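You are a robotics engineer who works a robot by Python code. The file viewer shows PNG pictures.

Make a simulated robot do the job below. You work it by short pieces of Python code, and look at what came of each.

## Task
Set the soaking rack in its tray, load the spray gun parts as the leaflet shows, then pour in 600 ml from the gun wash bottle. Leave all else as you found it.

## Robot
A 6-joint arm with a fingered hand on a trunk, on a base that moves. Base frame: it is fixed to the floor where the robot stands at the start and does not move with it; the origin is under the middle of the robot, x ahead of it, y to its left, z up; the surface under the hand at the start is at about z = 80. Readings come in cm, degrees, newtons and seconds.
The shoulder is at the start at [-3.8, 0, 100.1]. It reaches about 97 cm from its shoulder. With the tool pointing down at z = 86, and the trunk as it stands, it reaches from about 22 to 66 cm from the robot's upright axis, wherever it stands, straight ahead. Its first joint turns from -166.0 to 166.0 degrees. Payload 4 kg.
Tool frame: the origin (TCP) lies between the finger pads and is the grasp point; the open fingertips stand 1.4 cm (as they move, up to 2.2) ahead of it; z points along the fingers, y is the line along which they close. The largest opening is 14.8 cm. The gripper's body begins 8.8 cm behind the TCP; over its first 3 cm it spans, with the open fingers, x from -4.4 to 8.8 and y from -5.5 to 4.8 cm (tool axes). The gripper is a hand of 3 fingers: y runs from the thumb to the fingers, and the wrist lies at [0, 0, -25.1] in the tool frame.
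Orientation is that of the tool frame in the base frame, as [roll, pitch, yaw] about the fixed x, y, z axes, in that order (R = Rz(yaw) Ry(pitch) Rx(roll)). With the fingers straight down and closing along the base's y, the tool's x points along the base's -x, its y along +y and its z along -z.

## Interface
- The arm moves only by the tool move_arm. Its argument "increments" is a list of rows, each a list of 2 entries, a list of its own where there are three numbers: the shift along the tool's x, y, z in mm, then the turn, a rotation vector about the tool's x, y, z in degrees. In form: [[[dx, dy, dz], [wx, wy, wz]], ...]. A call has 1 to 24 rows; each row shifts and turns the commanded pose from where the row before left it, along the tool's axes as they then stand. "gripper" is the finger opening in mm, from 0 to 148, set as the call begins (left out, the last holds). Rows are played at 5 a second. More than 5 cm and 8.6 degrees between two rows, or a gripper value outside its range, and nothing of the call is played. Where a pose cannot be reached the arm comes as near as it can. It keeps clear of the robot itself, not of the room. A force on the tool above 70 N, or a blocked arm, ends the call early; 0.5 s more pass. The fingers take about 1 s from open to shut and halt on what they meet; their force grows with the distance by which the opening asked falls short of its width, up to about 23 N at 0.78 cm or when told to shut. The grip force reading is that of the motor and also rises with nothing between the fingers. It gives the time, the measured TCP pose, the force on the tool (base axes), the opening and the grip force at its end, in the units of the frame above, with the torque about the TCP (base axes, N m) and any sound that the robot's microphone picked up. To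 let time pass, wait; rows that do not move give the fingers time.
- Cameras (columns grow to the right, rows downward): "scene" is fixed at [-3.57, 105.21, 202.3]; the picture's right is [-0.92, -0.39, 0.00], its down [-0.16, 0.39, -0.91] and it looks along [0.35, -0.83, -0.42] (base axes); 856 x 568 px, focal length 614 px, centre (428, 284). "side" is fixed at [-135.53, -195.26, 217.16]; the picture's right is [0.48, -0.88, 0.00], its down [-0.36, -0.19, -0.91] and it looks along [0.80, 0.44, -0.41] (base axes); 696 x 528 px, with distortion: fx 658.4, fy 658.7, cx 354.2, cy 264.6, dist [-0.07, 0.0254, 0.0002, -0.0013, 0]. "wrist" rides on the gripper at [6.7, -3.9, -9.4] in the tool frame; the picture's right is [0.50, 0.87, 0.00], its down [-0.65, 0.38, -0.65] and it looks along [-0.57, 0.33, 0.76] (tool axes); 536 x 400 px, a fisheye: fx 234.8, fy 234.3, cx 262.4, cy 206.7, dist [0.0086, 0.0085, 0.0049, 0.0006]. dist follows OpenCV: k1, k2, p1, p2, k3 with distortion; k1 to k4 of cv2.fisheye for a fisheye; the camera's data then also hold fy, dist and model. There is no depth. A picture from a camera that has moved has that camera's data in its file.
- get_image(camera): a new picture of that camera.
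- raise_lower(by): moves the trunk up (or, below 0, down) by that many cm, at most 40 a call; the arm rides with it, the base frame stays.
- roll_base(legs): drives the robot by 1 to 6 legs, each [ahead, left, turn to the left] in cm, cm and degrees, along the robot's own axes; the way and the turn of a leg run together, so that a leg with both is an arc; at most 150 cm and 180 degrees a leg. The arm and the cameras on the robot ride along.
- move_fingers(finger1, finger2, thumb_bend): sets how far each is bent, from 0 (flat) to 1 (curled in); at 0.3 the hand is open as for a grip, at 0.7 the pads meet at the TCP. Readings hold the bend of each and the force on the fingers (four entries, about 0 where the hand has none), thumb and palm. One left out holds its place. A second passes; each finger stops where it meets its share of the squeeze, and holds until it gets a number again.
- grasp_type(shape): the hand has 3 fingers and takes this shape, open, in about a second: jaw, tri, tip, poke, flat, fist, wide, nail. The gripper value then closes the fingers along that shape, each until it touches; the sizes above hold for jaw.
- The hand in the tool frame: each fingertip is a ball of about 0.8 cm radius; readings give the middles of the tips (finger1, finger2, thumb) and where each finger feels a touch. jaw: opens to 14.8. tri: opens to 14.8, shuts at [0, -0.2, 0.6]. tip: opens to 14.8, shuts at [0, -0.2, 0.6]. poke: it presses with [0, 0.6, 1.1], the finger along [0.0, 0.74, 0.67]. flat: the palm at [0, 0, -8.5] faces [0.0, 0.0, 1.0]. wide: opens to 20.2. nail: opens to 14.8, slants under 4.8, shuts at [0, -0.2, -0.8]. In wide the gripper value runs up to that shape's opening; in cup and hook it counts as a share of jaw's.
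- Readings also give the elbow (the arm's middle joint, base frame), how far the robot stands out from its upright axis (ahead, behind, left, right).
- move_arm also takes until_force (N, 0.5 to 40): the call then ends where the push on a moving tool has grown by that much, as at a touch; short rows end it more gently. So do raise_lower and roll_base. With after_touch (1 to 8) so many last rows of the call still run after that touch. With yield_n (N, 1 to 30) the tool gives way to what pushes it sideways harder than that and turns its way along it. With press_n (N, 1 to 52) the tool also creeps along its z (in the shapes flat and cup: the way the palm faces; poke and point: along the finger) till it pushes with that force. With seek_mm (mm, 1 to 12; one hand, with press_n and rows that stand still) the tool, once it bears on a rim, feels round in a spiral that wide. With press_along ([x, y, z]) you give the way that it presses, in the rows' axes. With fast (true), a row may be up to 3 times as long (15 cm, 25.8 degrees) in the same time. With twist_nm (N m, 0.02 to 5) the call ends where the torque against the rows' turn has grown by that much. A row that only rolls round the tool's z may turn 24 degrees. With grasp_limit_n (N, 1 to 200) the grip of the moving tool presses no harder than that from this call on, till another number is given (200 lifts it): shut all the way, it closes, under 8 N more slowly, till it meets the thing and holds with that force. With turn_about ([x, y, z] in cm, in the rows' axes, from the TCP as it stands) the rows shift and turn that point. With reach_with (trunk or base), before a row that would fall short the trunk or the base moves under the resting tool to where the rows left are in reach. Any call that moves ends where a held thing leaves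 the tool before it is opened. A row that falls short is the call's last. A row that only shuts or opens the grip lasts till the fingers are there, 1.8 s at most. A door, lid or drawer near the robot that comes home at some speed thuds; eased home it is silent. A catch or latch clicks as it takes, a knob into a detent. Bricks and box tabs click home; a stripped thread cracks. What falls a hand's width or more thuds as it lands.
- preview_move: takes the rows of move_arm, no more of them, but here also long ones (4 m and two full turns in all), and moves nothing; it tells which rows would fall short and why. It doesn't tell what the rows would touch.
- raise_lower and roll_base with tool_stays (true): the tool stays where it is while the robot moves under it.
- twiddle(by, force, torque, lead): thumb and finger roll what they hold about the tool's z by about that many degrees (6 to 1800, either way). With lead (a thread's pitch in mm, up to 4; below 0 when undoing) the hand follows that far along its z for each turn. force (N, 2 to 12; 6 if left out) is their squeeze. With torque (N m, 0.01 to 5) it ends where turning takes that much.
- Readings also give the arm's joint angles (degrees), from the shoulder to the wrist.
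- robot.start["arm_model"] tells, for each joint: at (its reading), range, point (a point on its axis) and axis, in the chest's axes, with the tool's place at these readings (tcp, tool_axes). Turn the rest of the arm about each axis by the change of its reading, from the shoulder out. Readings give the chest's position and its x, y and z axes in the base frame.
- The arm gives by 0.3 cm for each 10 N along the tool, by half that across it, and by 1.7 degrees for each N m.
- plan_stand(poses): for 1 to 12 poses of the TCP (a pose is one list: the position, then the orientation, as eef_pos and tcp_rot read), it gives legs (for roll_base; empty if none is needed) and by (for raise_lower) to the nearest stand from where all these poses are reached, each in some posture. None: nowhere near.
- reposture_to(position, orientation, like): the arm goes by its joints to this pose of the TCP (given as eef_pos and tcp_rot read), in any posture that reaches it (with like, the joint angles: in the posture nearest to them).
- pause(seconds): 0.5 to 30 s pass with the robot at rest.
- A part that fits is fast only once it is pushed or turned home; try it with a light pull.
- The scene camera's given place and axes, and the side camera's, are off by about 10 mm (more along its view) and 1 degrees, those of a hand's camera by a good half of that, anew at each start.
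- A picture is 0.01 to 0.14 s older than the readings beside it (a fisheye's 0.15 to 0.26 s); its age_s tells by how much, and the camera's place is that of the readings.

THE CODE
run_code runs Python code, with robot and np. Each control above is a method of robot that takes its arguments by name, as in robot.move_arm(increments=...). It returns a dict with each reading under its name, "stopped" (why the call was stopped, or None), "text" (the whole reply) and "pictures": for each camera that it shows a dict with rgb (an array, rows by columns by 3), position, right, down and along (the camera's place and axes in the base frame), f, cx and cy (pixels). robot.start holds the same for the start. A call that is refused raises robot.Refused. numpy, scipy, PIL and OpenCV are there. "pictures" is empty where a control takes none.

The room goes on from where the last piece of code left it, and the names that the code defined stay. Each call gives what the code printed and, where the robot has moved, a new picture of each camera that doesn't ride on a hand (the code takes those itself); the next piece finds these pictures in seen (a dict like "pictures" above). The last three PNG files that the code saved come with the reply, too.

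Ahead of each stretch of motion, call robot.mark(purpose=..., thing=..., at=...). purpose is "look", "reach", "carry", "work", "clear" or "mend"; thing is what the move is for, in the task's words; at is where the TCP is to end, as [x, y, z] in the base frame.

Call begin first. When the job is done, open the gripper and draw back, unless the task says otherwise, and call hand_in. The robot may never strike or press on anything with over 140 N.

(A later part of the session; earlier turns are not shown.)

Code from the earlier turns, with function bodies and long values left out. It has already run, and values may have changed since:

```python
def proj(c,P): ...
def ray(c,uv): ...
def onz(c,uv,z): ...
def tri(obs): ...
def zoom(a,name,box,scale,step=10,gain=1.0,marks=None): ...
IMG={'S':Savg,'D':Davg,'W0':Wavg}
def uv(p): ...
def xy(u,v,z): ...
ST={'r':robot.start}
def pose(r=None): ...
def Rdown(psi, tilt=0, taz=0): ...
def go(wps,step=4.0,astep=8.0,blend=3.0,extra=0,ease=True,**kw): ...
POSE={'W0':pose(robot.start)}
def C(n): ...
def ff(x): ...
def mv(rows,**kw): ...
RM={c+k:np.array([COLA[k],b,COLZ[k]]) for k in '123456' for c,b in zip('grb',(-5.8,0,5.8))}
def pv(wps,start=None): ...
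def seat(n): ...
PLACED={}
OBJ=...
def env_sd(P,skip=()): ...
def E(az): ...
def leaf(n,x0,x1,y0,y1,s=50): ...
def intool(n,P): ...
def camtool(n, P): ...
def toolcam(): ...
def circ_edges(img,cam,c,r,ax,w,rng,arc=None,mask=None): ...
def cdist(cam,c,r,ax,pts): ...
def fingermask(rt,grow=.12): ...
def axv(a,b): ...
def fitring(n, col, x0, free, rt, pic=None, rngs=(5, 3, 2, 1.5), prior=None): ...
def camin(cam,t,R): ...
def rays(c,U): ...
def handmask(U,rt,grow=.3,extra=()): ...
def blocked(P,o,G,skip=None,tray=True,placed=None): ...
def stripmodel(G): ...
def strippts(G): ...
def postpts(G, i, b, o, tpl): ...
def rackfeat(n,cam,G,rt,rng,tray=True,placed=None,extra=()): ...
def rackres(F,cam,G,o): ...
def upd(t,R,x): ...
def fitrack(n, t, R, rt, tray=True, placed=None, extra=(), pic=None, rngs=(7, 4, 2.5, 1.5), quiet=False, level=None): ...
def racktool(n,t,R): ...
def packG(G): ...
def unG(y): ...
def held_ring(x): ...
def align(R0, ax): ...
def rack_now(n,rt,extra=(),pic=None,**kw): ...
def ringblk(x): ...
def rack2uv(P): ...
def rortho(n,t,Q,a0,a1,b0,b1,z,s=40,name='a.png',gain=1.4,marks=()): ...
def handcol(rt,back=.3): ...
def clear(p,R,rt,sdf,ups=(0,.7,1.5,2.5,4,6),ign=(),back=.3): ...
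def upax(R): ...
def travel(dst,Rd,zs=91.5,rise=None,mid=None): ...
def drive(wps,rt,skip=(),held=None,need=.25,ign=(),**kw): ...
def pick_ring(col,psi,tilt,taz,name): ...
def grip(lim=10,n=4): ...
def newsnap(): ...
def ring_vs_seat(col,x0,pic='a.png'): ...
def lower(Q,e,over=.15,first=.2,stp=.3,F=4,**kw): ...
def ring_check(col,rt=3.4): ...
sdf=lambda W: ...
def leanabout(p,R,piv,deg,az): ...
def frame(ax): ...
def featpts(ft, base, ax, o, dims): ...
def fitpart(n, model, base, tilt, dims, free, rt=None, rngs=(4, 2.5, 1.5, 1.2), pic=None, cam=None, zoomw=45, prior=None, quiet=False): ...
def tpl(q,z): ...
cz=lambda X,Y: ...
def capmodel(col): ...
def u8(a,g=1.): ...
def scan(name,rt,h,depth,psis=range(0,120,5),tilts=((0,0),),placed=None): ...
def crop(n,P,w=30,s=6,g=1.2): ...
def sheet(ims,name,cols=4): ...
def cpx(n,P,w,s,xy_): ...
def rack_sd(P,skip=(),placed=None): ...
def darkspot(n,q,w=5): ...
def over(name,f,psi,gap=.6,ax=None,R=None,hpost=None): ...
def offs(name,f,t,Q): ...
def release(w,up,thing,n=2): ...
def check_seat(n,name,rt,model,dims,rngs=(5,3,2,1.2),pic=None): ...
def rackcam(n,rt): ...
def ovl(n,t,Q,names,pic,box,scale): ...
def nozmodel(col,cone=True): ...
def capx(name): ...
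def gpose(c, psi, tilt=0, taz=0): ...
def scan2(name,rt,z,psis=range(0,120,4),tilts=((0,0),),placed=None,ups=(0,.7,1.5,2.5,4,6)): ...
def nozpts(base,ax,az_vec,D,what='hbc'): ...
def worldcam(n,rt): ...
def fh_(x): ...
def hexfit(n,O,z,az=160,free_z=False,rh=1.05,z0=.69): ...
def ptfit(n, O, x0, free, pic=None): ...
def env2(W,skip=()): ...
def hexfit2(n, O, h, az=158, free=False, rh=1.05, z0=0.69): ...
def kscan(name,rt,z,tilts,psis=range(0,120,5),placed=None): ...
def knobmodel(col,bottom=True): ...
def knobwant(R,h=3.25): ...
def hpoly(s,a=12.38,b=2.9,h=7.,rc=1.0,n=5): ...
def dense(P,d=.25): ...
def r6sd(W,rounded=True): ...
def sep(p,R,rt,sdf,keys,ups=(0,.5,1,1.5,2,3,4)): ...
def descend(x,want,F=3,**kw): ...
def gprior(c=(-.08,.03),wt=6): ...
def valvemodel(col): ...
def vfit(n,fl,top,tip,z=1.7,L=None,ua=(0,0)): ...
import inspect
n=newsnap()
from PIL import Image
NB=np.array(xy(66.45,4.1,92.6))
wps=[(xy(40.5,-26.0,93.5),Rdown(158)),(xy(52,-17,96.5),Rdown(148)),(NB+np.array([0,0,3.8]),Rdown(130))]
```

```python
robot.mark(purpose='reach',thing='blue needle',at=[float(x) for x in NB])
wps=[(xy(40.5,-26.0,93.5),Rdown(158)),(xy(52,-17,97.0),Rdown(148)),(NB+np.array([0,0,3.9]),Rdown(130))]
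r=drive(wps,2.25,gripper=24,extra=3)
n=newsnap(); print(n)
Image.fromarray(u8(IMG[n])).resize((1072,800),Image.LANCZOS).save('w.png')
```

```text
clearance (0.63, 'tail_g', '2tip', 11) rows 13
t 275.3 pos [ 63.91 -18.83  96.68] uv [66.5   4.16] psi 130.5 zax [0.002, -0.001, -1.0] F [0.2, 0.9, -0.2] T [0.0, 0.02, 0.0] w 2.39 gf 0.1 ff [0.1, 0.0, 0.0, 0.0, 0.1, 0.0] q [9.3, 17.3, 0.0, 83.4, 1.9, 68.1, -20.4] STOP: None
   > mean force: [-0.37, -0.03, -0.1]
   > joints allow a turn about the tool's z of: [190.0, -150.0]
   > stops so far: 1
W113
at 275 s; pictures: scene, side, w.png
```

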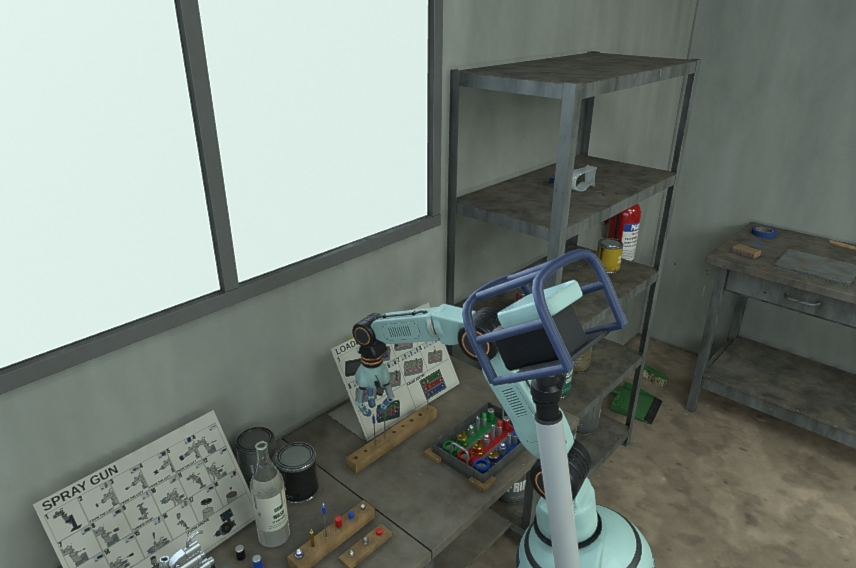

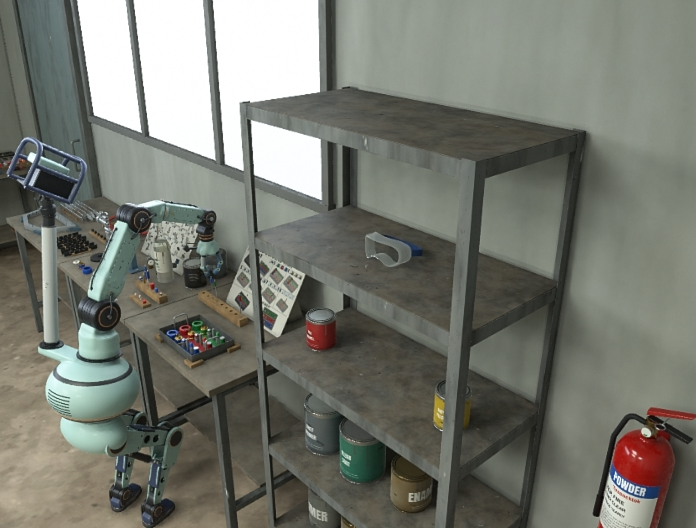

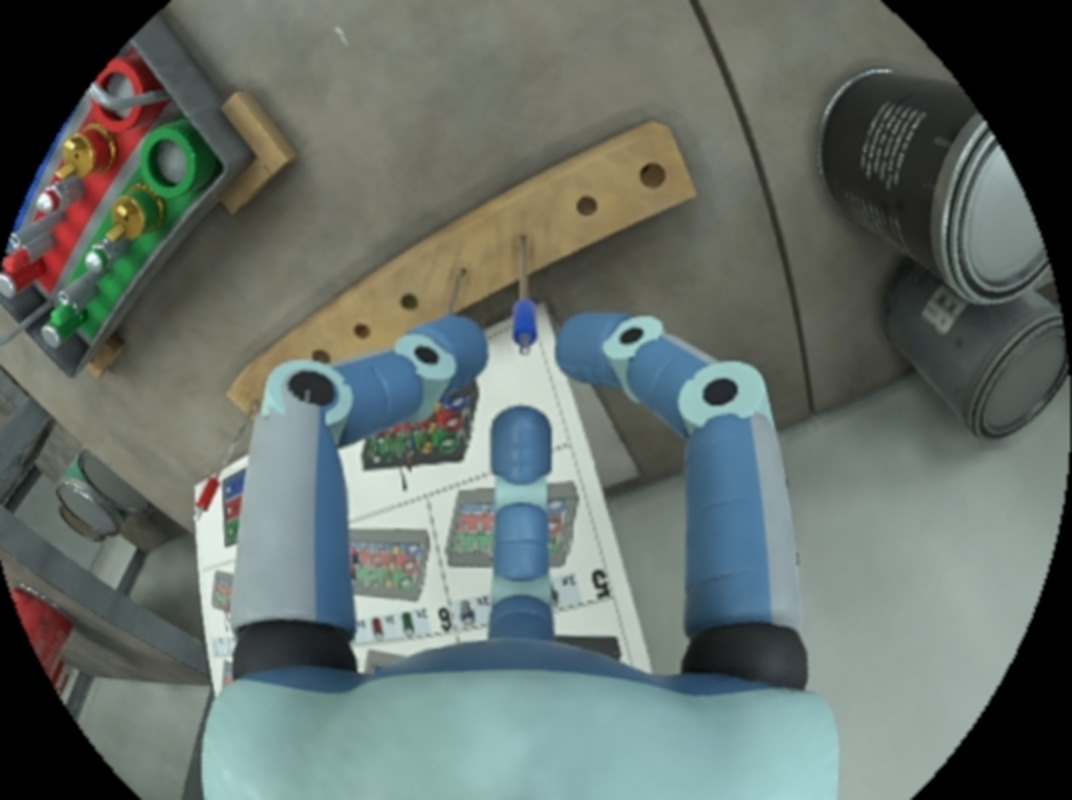

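```python
c=C('W113')
mk=[proj(c,np.array(xy(66.41,4.11,83.4))),proj(c,np.array(xy(66.57,4.06,91.0))),proj(c,np.array(xy(66.6,4.05,93.05))),proj(c,np.array(xy(66.62,4.05,94.05)))]
print(mk)
zoom(IMG['W113'],'z1.png',(220,105,300,195),10,10,1.2,marks=mk)
```

```text
[array([[260.98, 116.91]]), array([[261.34, 150.64]]), array([[261.43, 164.26]]), array([[261.59, 172.02]])]
Traceback (most recent call last):
  File "code165", line 4, in <module>
    zoom(IMG['W113'],'z1.png',(220,105,300,195),10,10,1.2,marks=mk)
    ~~~~^^^^^^^^^^^^^^^^^^^^^^^^^^^^^^^^^^^^^^^^^^^^^^^^^^^^^^^^^^^
  File "code3", line 15, in zoom
    X=(p[0]-x0+.5)*scale;Y=(p[1]-y0+.5)*scale
                            ~^^^
IndexError: index 1 is out of bounds for axis 0 with size 1
at 275 s; pictures: none, as the robot has not moved
```

```python
mk=[m[0] for m in mk]
zoom(IMG['W113'],'z1.png',(220,105,300,195),10,10,1.2,marks=mk)
zoom(IMG['W113'],'z2.png',(220,105,300,195),10,10,1.2)
```

```text
at 275 s; pictures: z1.png, z2.png
```

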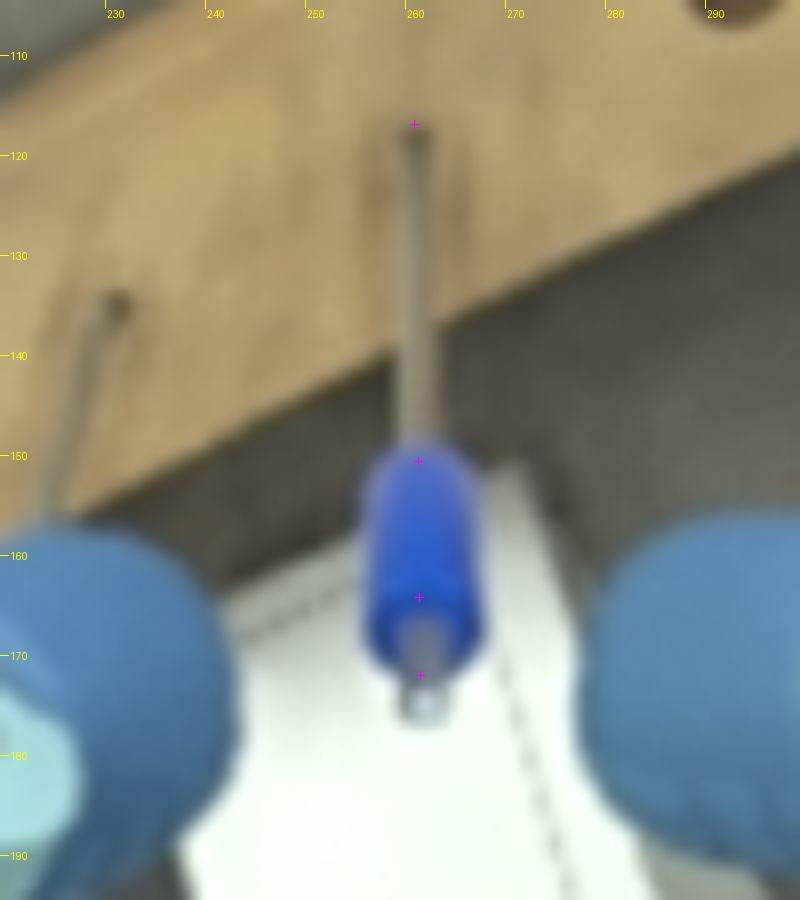

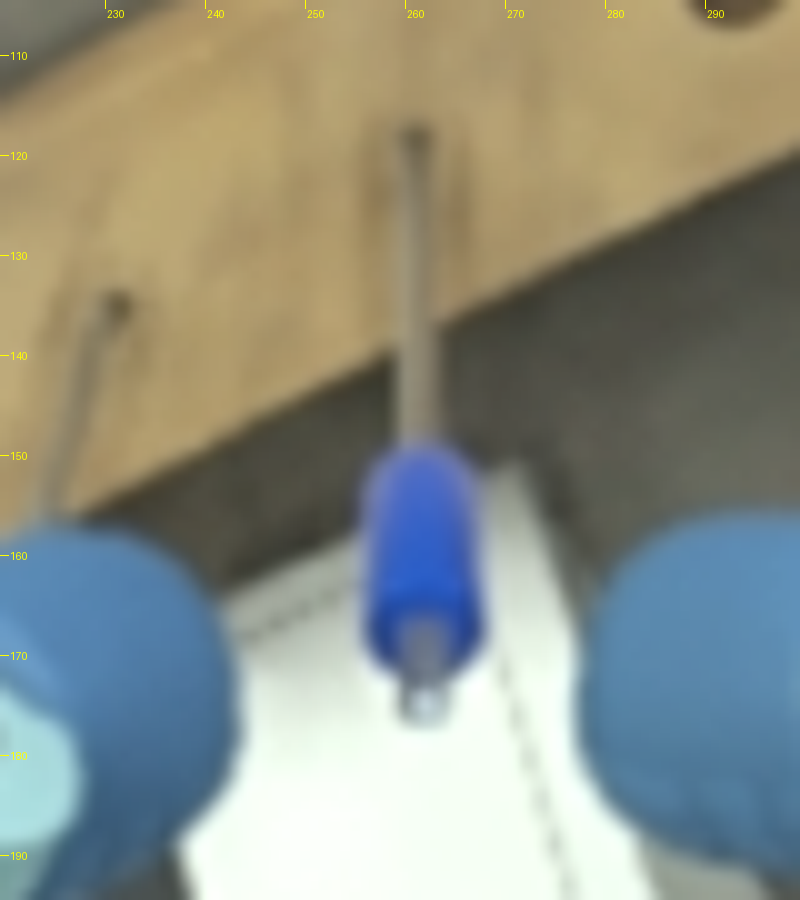

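```python
for px,z in (((261.2,118.4),83.4),((261.8,167.2),93.05),((262,175),94.05)):
    P=onz(c,px,z); print(np.round(P,2),np.round(uv(P),2))
print({k:v for k,v in ST['r'].items() if k not in('pictures','text')})
print(gpose(np.array([0,0,0.]),130))
```

```text
[ 63.94 -18.97  83.4 ] [66.57  4.05 83.4 ]
[ 64.15 -19.14  93.05] [66.83  3.95 93.05]
[ 64.17 -19.14  94.05] [66.84  3.96 94.05]
{'stopped': None, 'clock': 275.3, 'eef_pos': [63.91, -18.83, 96.68], 'tcp_rot': [179.9, 0.1, 100.5], 'force': [0.2, 0.9, -0.2], 'mean force': [-0.37, -0.03, -0.1], 'ft_torque': [0.0, 0.02, 0.0], 'width': 2.39, 'grip_force': 0.1, 'shape': 'jaw', 'bend': [0.63, 0.64, 0.63], 'finger forces': [0.1, 0.0, 0.0, 0.0, 0.1, 0.0], 'fingertips': [[1.68, 0.95, 0.63], [-1.67, 1.09, 0.61], [-0.01, -2.0, 0.64]], 'joint angles': [9.3, 17.3, 0.0, 83.4, 1.9, 68.1, -20.4], 'elbow': [30.57, -12.97, 131.13], "joints allow a turn about the tool's z of": [190.0, -150.0], 'trunk travel left (down, up)': [-15.0, 16.7], 'robot x, y, heading': [13.49, -10.87, -0.0], 'stands out': [55.4, 31.6, 35.9, 26.0], 'chest position': [6.79, -10.63, 100.67], 'chest axes': [[0.9806, -0.0034, -0.1961], [0.0034, 1.0, 0.0], [0.1961, -0.0007, 0.9806]], 'stops so far': 1}
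(array([0. , 0. , 0.6]), array([[-0.17,  0.98,  0.  ],
       [ 0.98,  0.17,  0.  ],
       [ 0.  ,  0.  , -1.  ]]))
at 275 s; pictures: none, as the robot has not moved
```

```python
tgt=np.array([63.97,-19.0,92.6])
robot.mark(purpose='reach',thing='blue needle',at=[float(x) for x in tgt])
p,R=pose()
r=go([(tgt+np.array([0,0,2.0]),Rdown(130)),(tgt,Rdown(130))],step=1.4,blend=0.5,extra=1)
r=grip(8.5)
n=newsnap(); print(n)
print({k:v for k,v in ST['r'].items() if k not in('pictures','text')})
zoom(IMG[n],'z1.png',(210,115,320,225),8,10,1.2)
```

```text
t 276.6 pos [ 63.79 -19.11  92.6 ] uv [66.48  3.86] psi 129.9 zax [-0.001, 0.007, -1.0] F [0.0, -0.2, -0.5] T [0.0, 0.02, 0.01] w 2.39 gf 0.1 ff [0.1, 0.0, 0.1, 0.0, 0.1, 0.1] q [9.6, 19.5, 0.0, 87.0, 2.6, 62.6, -20.8] STOP: None
   > joints allow a turn about the tool's z of: [190.0, -150.0]
   > stops so far: 1
t 278.6 pos [ 63.79 -19.12  92.61] uv [66.48  3.85] psi 129.9 zax [-0.001, 0.007, -1.0] F [0.2, 0.3, -0.1] T [-0.03, 0.01, -0.02] w 0.64 gf 8.8 ff [7.6, 7.7, 0.0, 0.0, 7.7, 0.0] q [9.6, 19.5, 0.0, 87.0, 2.6, 62.6, -20.8] STOP: None
   > mean force: [-0.05, 0.03, 0.18]
   > touch: [[0.31, 0.17, 0.49], [-0.32, 0.08, 0.48], [0.03, -0.48, 0.53]]
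   > joints allow a turn about the tool's z of: [190.0, -150.0]
   > stops so far: 1
[[0.77, 0.5, 0.55], [-0.73, 0.44, 0.58], [0.03, -1.13, 0.44]]
W114
{'stopped': None, 'clock': 278.6, 'eef_pos': [63.79, -19.12, 92.61], 'tcp_rot': [-180.0, -0.4, 99.9], 'force': [0.2, 0.3, -0.1], 'mean force': [-0.05, 0.03, 0.18], 'ft_torque': [-0.03, 0.01, -0.02], 'width': 0.64, 'grip_force': 8.8, 'shape': 'jaw', 'bend': [0.7, 0.7, 0.68], 'finger forces': [7.6, 7.7, 0.0, 0.0, 7.7, 0.0], 'fingertips': [[0.77, 0.5, 0.55], [-0.73, 0.44, 0.58], [0.03, -1.13, 0.44]], 'touch': [[0.31, 0.17, 0.49], [-0.32, 0.08, 0.48], [0.03, -0.48, 0.53]], 'joint angles': [9.6, 19.5, 0.0, 87.0, 2.6, 62.6, -20.8], 'elbow': [31.86, -13.51, 130.48], "joints allow a turn about the tool's z of": [190.0, -150.0], 'trunk travel left (down, up)': [-15.0, 16.7], 'robot x, y, heading': [13.49, -10.87, -0.0], 'stands out': [55.3, 31.6, 35.9, 26.0], 'chest position': [6.78, -10.63, 100.67], 'chest axes': [[0.9806, -0.0034, -0.196], [0.0034, 1.0, 0.0], [0.196, -0.0007, 0.9806]], 'stops so far': 1}
at 279 s; pictures: scene, side, z1.png
```

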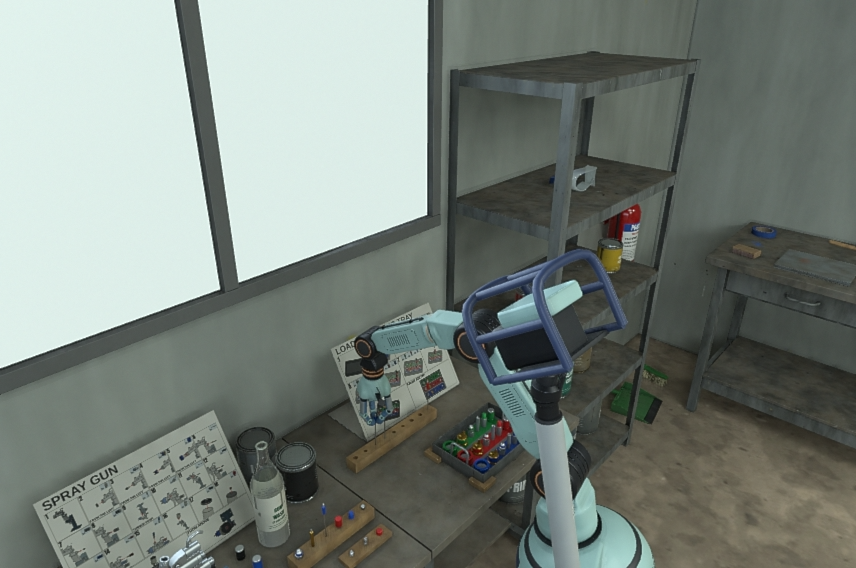

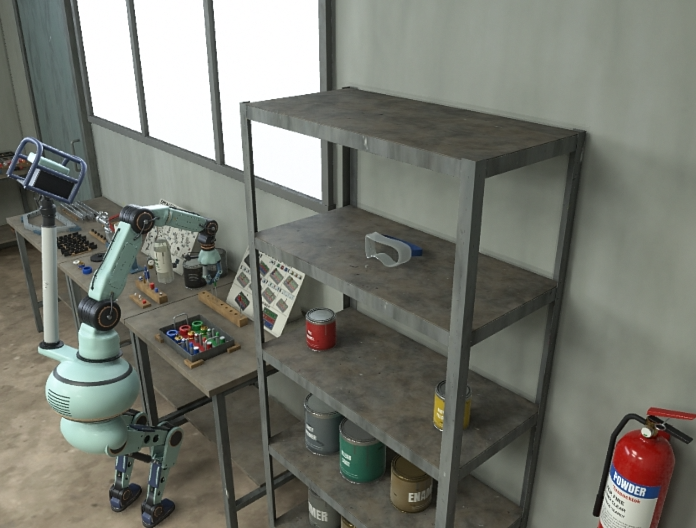

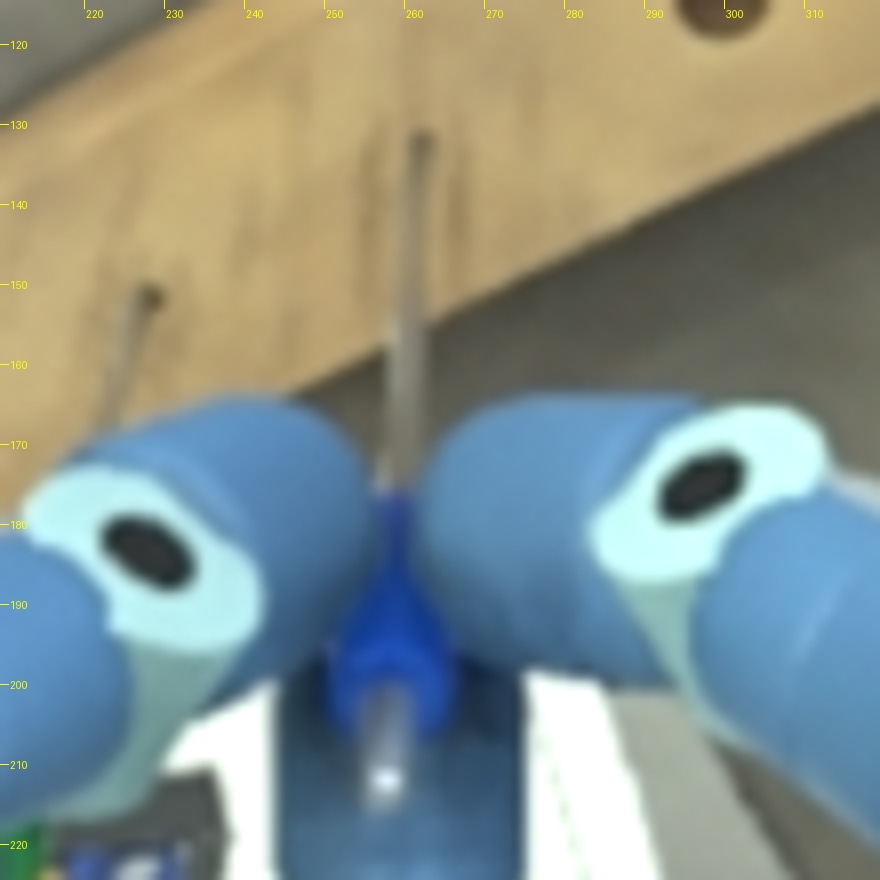

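```python
c=C('W114'); p,R=pose()
H=onz(c,(262.2,132.3),83.4); Ht=R.T@(H-p); print('hole',np.round(H,2),'tool',np.round(Ht,2))
S=onz(c,(258.3,199.5),93.05); print('sleeve top',np.round(R.T@(S-p),2))
S2=onz(c,(257.8,212),94.05); print('tail top',np.round(R.T@(S2-p),2))
for k in ('needle_b','tail_b'): OBJ.pop(k)
robot.mark(purpose='carry',thing='blue needle',at=[28.44,-35.32,92.9])
r=go([(p+np.array([0,0,1.5]),R),(p+np.array([0,0,5.6]),R)],step=1.5,blend=0.3,extra=2)
n=newsnap(); print(n)
zoom(IMG[n],'z1.png',(210,105,320,225),8,10,1.2)
```

```text
hole [ 63.84 -18.91  83.4 ] tool [0.14 0.09 9.21]
sleeve top [ 0.06 -0.15 -0.44]
tail top [ 0.02 -0.15 -1.44]
t 280.1 pos [ 63.67 -19.12  98.28] uv [66.37  3.81] psi 129.9 zax [-0.001, 0.007, -1.0] F [-0.5, -0.5, -0.2] T [-0.02, 0.01, -0.06] w 0.64 gf 8.3 ff [7.6, 7.7, 0.0, 0.0, 7.5, 0.0] q [9.8, 16.7, 0.0, 81.8, 2.5, 70.5, -20.6] STOP: None
   > mean force: [-0.52, -0.08, -0.06]
   > touch: [[0.25, 0.14, 0.43], [-0.29, 0.03, 0.45], [-0.07, -0.45, 0.51]]
   > joints allow a turn about the tool's z of: [190.0, -150.0]
   > stops so far: 1
W115
at 280 s; pictures: scene, side, z1.png
```

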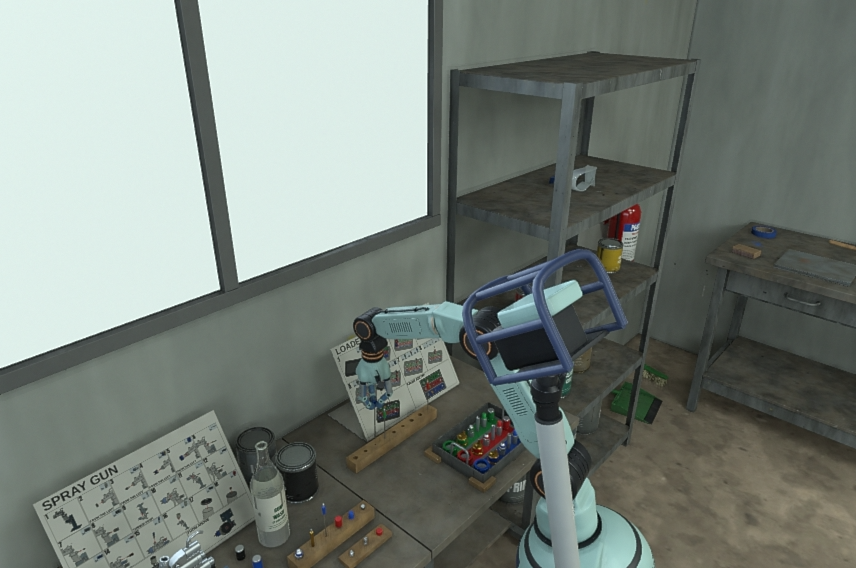

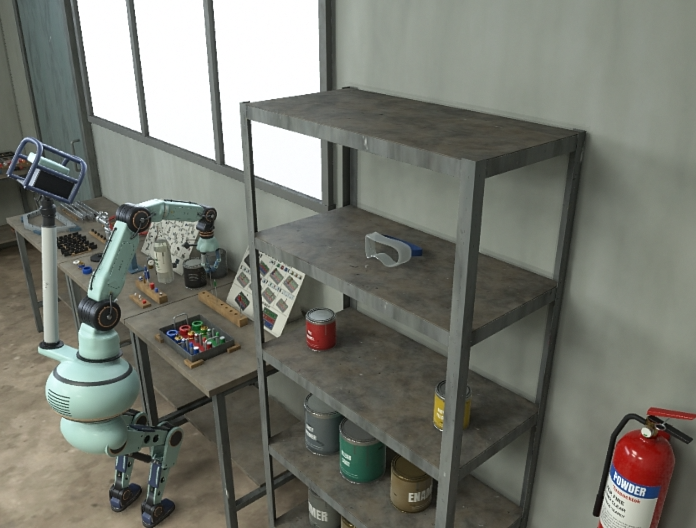

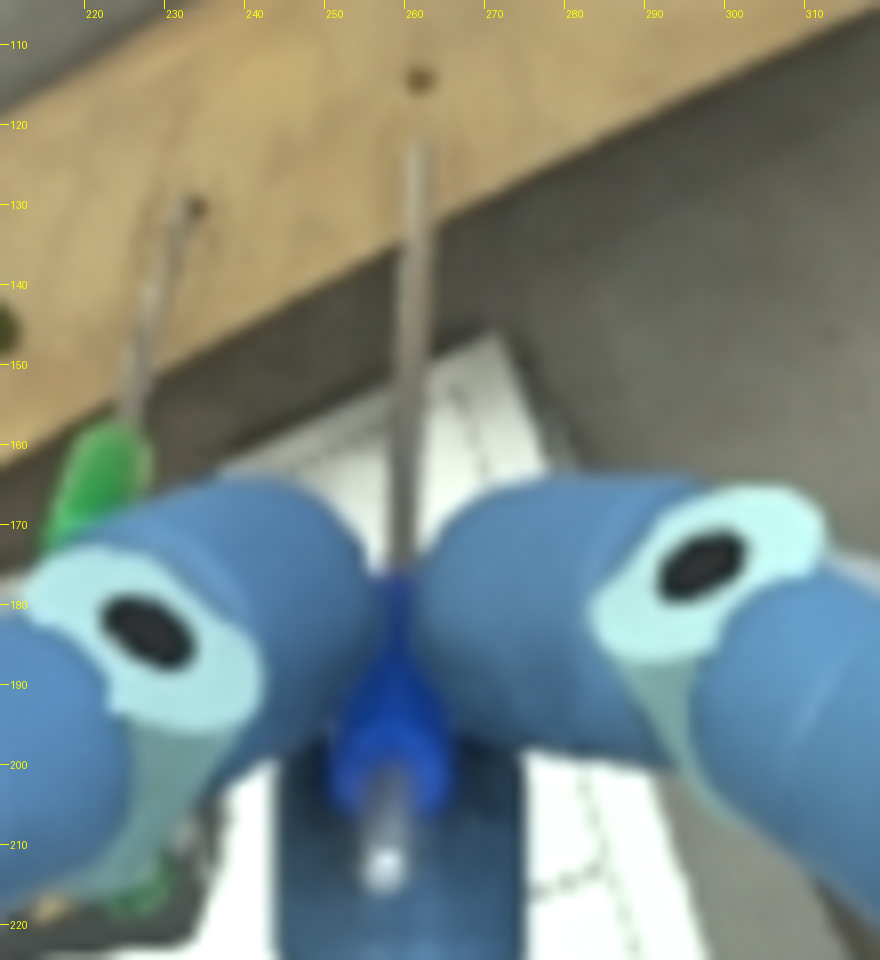

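```python
def toolray(n,px):
    c=C(n); p,R=POSE[n]
    d=np.array(ray(c,px)).ravel()
    return R.T@(np.array(c['position'])-p), R.T@d
print(type(C('W115')), C('W115').keys())
o,d=toolray('W115',(261.8,121.5)); print(o,d)
for z in (11,11.5,12,12.3,12.6,13): print(z,np.round(o+d*(z-o[2])/d[2],2))
# line from sleeve to hole
A=np.array([.05,-.13,0.5]); B=Ht
for z in (11.5,12,12.5): print(np.round(A+(B-A)*(z-A[2])/(B[2]-A[2]),2))
print('hole now',np.round(onz(C('W115'),(262,114.4),83.4),2))
print(np.round(tri([(C('W115'),(262,114.4)),(C('W114'),(262.2,132.3)),(C('W113'),(261.2,118.4))])[0],2))
```

```text
<class 'dict'> dict_keys(['position', 'right', 'down', 'along', 'f', 'cx', 'cy', 'fy', 'dist', 'model', 'age_s'])
[  7.31  -4.21 -10.55] [-0.29  0.17  0.94]
11 [ 0.55 -0.21 11.  ]
11.5 [ 0.39 -0.12 11.5 ]
12 [ 0.24 -0.03 12.  ]
12.3 [ 0.14  0.03 12.3 ]
12.6 [ 0.05  0.08 12.6 ]
13 [-0.08  0.16 13.  ]
[ 0.16  0.15 11.5 ]
[ 0.16  0.16 12.  ]
[ 0.17  0.17 12.5 ]
hole now [ 63.73 -18.91  83.4 ]
[ 63.75 -18.83  83.78]
at 280 s; pictures: none, as the robot has not moved
```

```python
f=np.array([.14,.04,12.3]); ax=f-np.array([.05,-.13,.5]); ax/=np.linalg.norm(ax)
print(over('b4',f,135,gap=0.8,ax=ax)); print(over('b4',f,135,gap=0.8,ax=-ax))
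```

```text
(array([ 28.29, -35.6 ,  98.86]), array([[-0.26,  0.97,  0.01],
       [ 0.97,  0.26,  0.01],
       [ 0.01,  0.01, -1.  ]]))
(array([ 28.58, -35.33,  98.86]), array([[-0.26,  0.97, -0.01],
       [ 0.97,  0.26, -0.01],
       [-0.01, -0.01, -1.  ]]))
at 280 s; pictures: none, as the robot has not moved
```

```python
T,RT=over('b4',f,135,gap=0.8,ax=-ax); print(RT@ax)
p,R=pose()
held=[(f*s,0.15) for s in (1,.85,.7,.5,.3)]
wps=[(xy(60,3.0,99.6),Rdown(130)),(xy(52,-16,100.0),Rdown(132)),(xy(44.5,-23.5,99.8),RT),(T,RT)]
print(pv(wps))
robot.mark(purpose='carry',thing='blue needle',at=[28.44,-35.32,92.9])
r=drive(wps,1.2,held=held,extra=3)
n=newsnap(); print(n)
Image.fromarray(u8(IMG[n])).resize((1072,800),Image.LANCZOS).save('w.png')
zoom(IMG[n],'z1.png',(230,90,295,160),13,10,1.2)
```

```text
[ 0.  0. -1.]
every row is in reach
clearance (0.65, 'b4', 'held', 11) rows 12
t 283.2 pos [ 28.59 -34.89  98.71] uv [ 38.8  -23.01] psi 134.7 zax [-0.01, -0.008, -1.0] F [0.5, 0.3, 0.3] T [-0.02, 0.0, 0.03] w 0.64 gf 8.8 ff [7.4, 7.5, 0.0, 0.0, 7.5, 0.1] q [59.3, -14.2, 0.0, 127.4, 10.2, 61.2, -78.7] STOP: None
   > mean force: [-0.35, 0.43, -0.55]
   > touch: [[0.33, 0.19, 0.45], [-0.27, 0.31, 0.45], [-0.01, -0.55, 0.56]]
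   > joints allow a turn about the tool's z of: [250.0, -90.0]
   > stops so far: 1
W116
at 283 s; pictures: scene, side, w.png, z1.png
```

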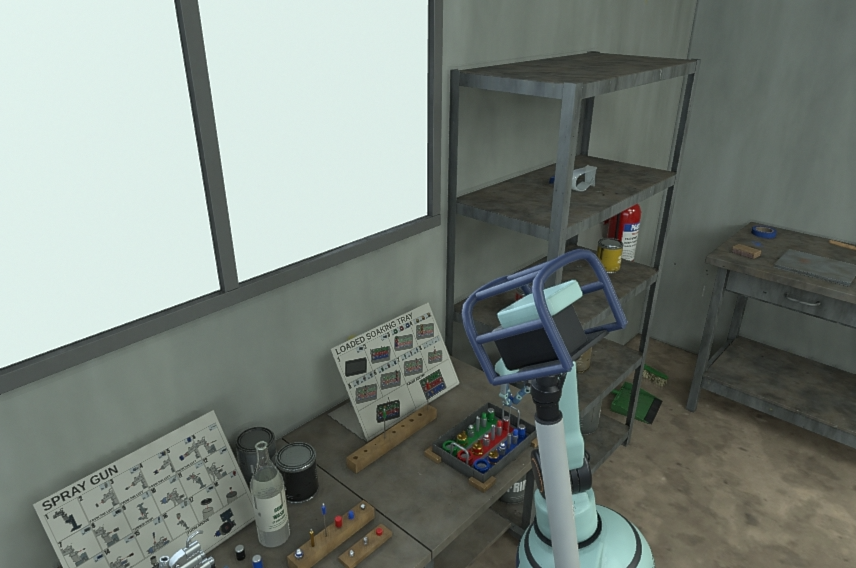

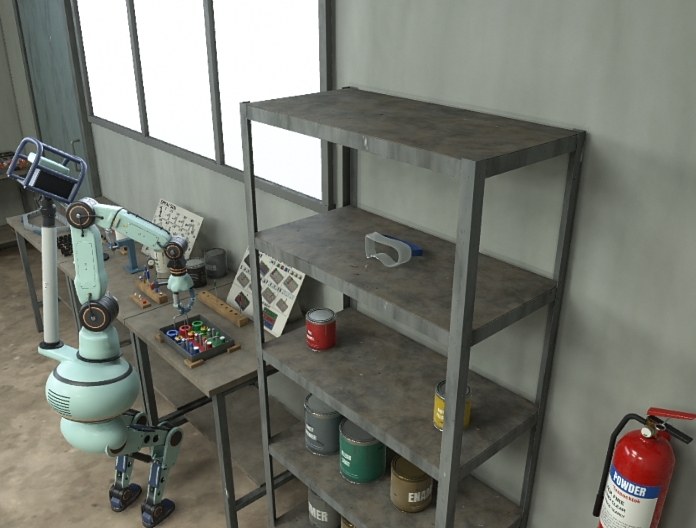

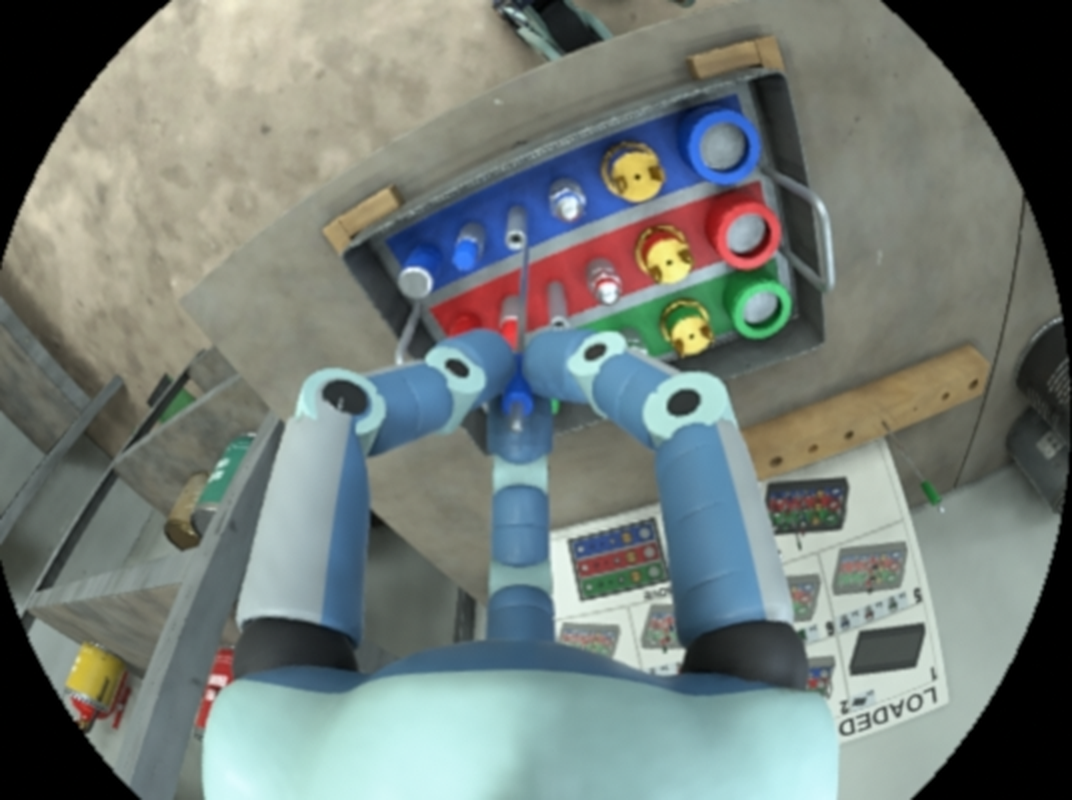

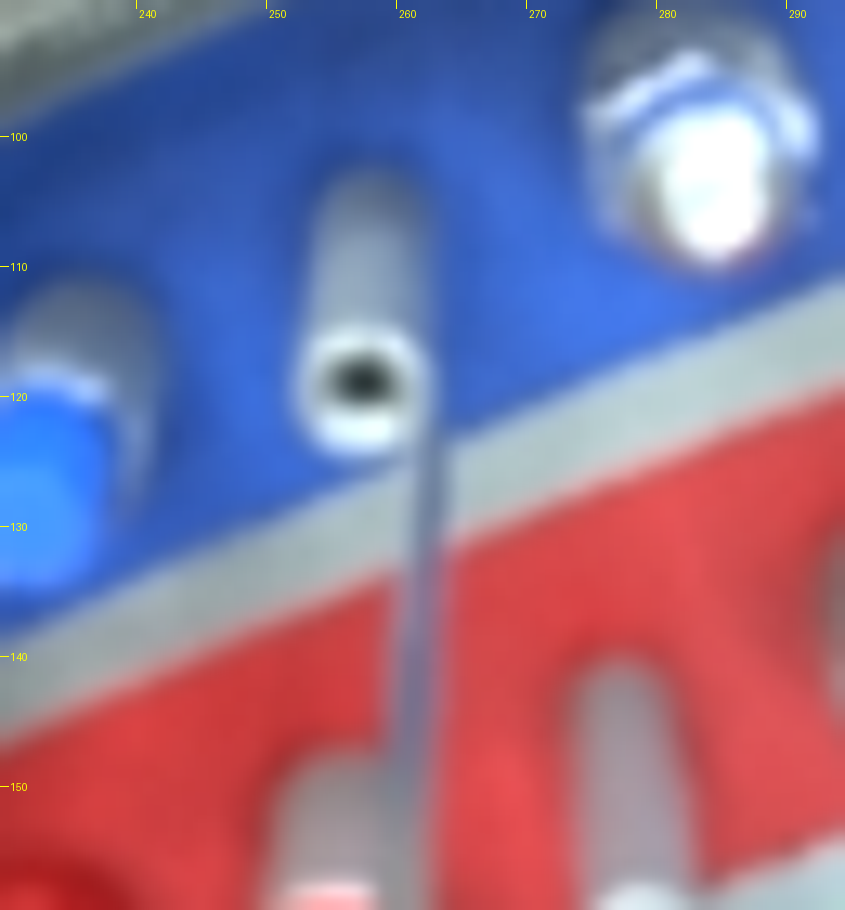

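```python
def needle_off(n,tip_px,tube_px,L=12.3,ztop=85.76):
    c=C(n); p,R=POSE[n]
    o,d=toolray(n,tip_px); f=o+d*(L-o[2])/d[2]
    tip=p+R@f; tb=np.array(onz(c,tube_px,ztop)).ravel()
    print('f',np.round(f,2),'tip',np.round(tip,2),'tube',np.round(tb,2),'err',np.round(tb-tip,2))
    return f,tip,tb
f,tip,tb=needle_off('W116',(263,121),(257.3,119.4))
n=newsnap(); print(n)
a=(IMG['W116'].astype(float)+IMG[n].astype(float))/2
zoom(a,'z1.png',(248,105,272,135),30,5,1.0)
```

```text
f [ 0.1   0.13 12.3 ] tip [ 28.57 -34.86  86.41] tube [ 28.18 -35.32  85.76] err [-0.38 -0.46 -0.65]
W117
at 283 s; pictures: z1.png
```

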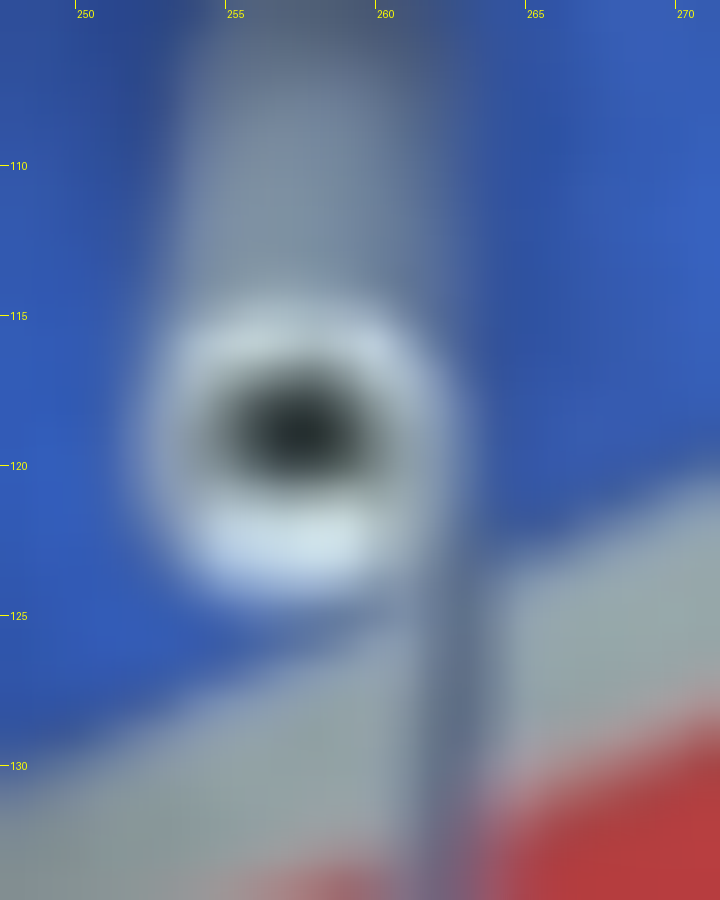

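```python
def rel(ds,**kw):
    p,R=pose()
    rows=[[[float(x) for x in 10*(R.T@np.array(d,float))],[0,0,0]] for d in ds]
    return mv(rows,**kw)
robot.mark(purpose='carry',thing='blue needle',at=[28.2,-35.35,93.1])
r=rel([(-.38,-.46,-.15),(0,0,-.25),(0,0,-.35),(0,0,-.35),(0,0,-.35),(0,0,0),(0,0,0)],until_force=2.5)
n=newsnap(); print(n)
zoom(IMG[n],'z1.png',(235,100,290,225),8,10,1.1)
zoom(IMG[n],'z2.png',(248,108,275,138),28,5,1.0)
```

```text
t 284.8 pos [ 28.33 -35.43  97.27] uv [ 38.74 -23.6 ] psi 134.7 zax [-0.01, -0.008, -1.0] F [0.0, -0.5, -0.7] T [-0.01, 0.01, 0.02] w 0.67 gf 8.6 ff [7.6, 7.8, 0.1, 0.0, 8.1, 0.0] q [60.1, -12.5, 0.0, 128.7, 10.6, 58.4, -80.2] STOP: None
   > mean force: [0.36, -0.4, -0.33]
   > touch: [[0.27, 0.16, 0.48], [-0.24, 0.19, 0.44], [0.03, -0.52, 0.49]]
   > joints allow a turn about the tool's z of: [250.0, -90.0]
   > stops so far: 1
W118
at 285 s; pictures: scene, side, z1.png, z2.png
```

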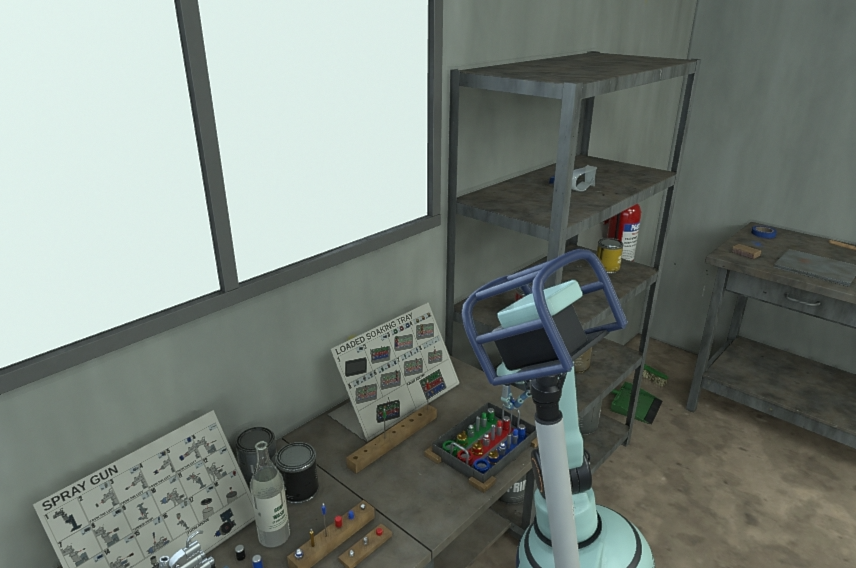

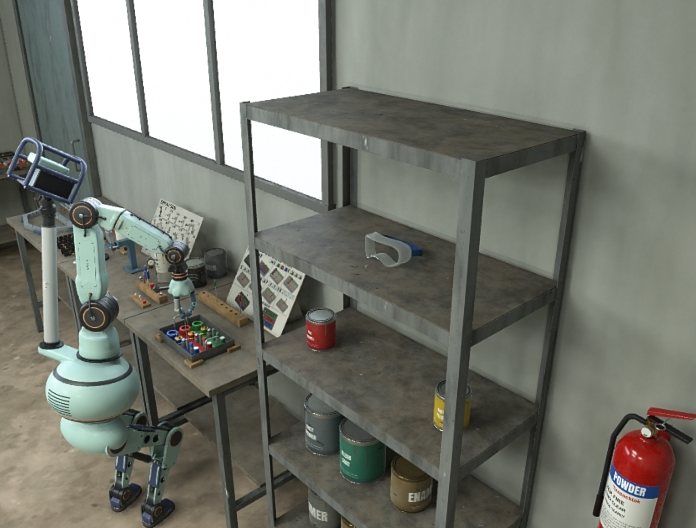

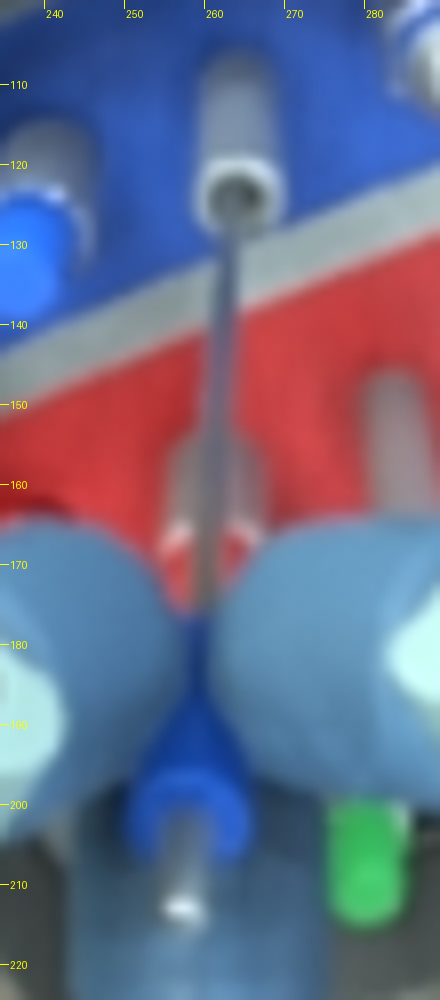

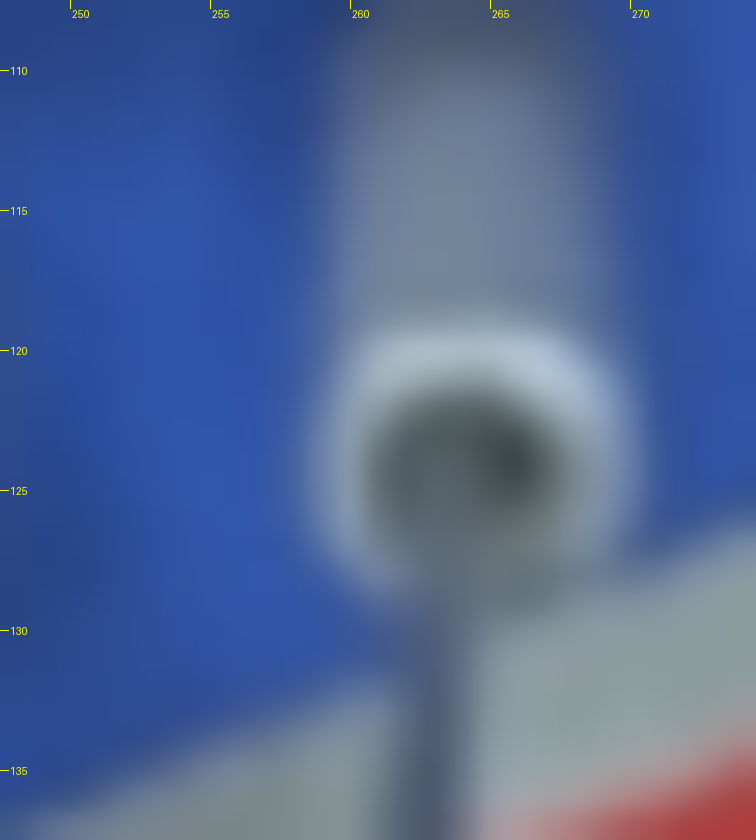

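```python
r=rel([(0,0,-.5)]*7+[(0,0,-.3)]*3+[(0,0,0)]*2,until_force=2.5)
n=newsnap(); print(n)
zoom(IMG[n],'z1.png',(225,100,300,225),8,10,1.1)
```

```text
t 287.4 pos [ 28.33 -35.5   93.42] uv [ 38.76 -23.67] psi 134.7 zax [-0.01, -0.008, -1.0] F [-0.3, -0.1, 0.8] T [-0.03, -0.02, 0.01] w 0.7 gf 8.3 ff [8.0, 8.1, 0.1, 0.0, 8.4, 0.1] q [58.6, -9.2, 0.0, 132.5, 11.4, 51.2, -80.3] STOP: stopped in row 10: the force on the tool changed by as much as was asked; the commanded pose now lies on the row's line, as far along as the tool got
   > touch: [[0.32, 0.12, 0.48], [-0.27, 0.2, 0.51], [0.02, -0.51, 0.53]]
   > joints allow a turn about the tool's z of: [250.0, -90.0]
   > stops so far: 1
   > stopped in row 10: the force on the tool changed by as much as was asked; the commanded pose now lies on the row's line, as far along as the tool got
W119
at 287 s; pictures: scene, side, z1.png
```

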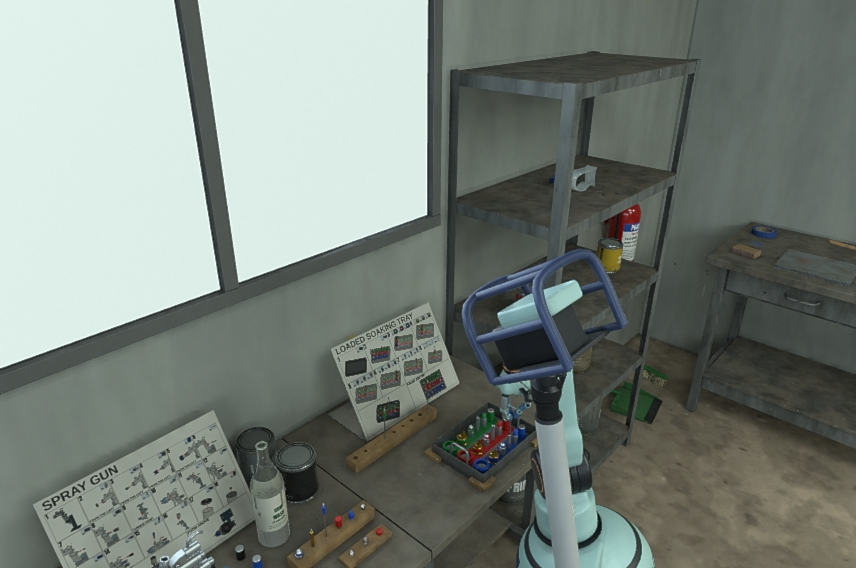

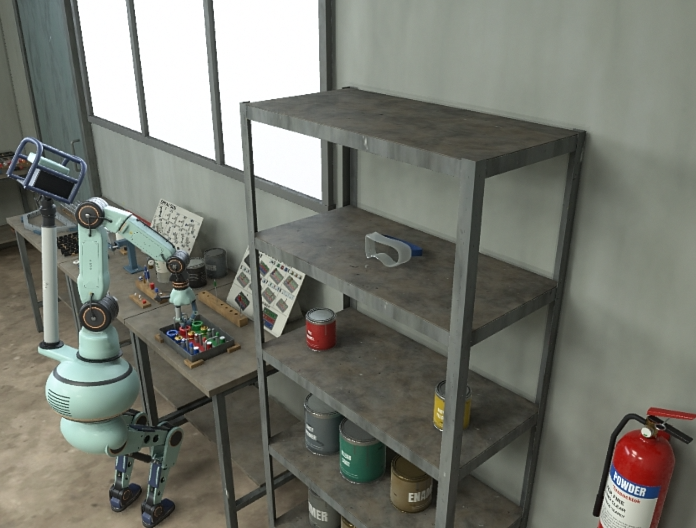

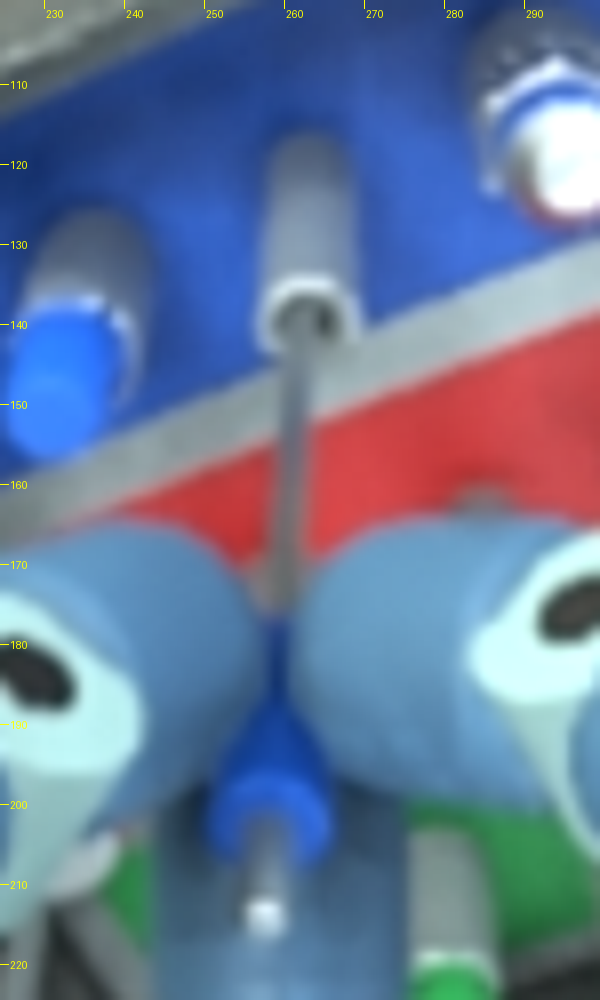

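```python
r=release(16,3.9,'blue needle')
n=newsnap(); print(n)
zoom(IMG[n],'z1.png',(225,100,300,225),6,10,1.1)
OBJ['pn_b']=(np.array([28.3,-35.4]),0.5,93.9); OBJ['pt_b']=(np.array([28.3,-35.4]),0.3,94.9)
NR=np.array(xy(66.35,-18.65,92.6))
for psi in (120,135,150,160):
    print(psi, clear(NR,Rdown(psi),2.2,lambda P:env_sd(P,skip=('needle_r','tail_r'))))
wps=[(xy(44,-23,97.6),Rdown(135)),(NR+np.array([0,0,3.9]),Rdown(135))]
print(pv(wps))
```

```text
t 289.5 pos [ 28.14 -35.39  97.27] uv [ 38.55 -23.63] psi 134.8 zax [-0.01, -0.01, -1.0] F [0.0, 0.0, -0.7] T [0.02, 0.0, 0.0] w 1.59 gf 0.0 ff [0.0, 0.1, 0.0, 0.0, 0.1, 0.1] q [60.1, -12.7, 0.0, 128.7, 10.6, 58.5, -80.1] STOP: None
   > joints allow a turn about the tool's z of: [250.0, -90.0]
   > stops so far: 1
W120
120 (7.36, 'block', '1tip')
135 (7.22, 'leaflet', '2back')
150 (7.03, 'leaflet', '2back')
160 (6.99, 'leaflet', '2back')
every row is in reach
at 290 s; pictures: scene, side, z1.png
```

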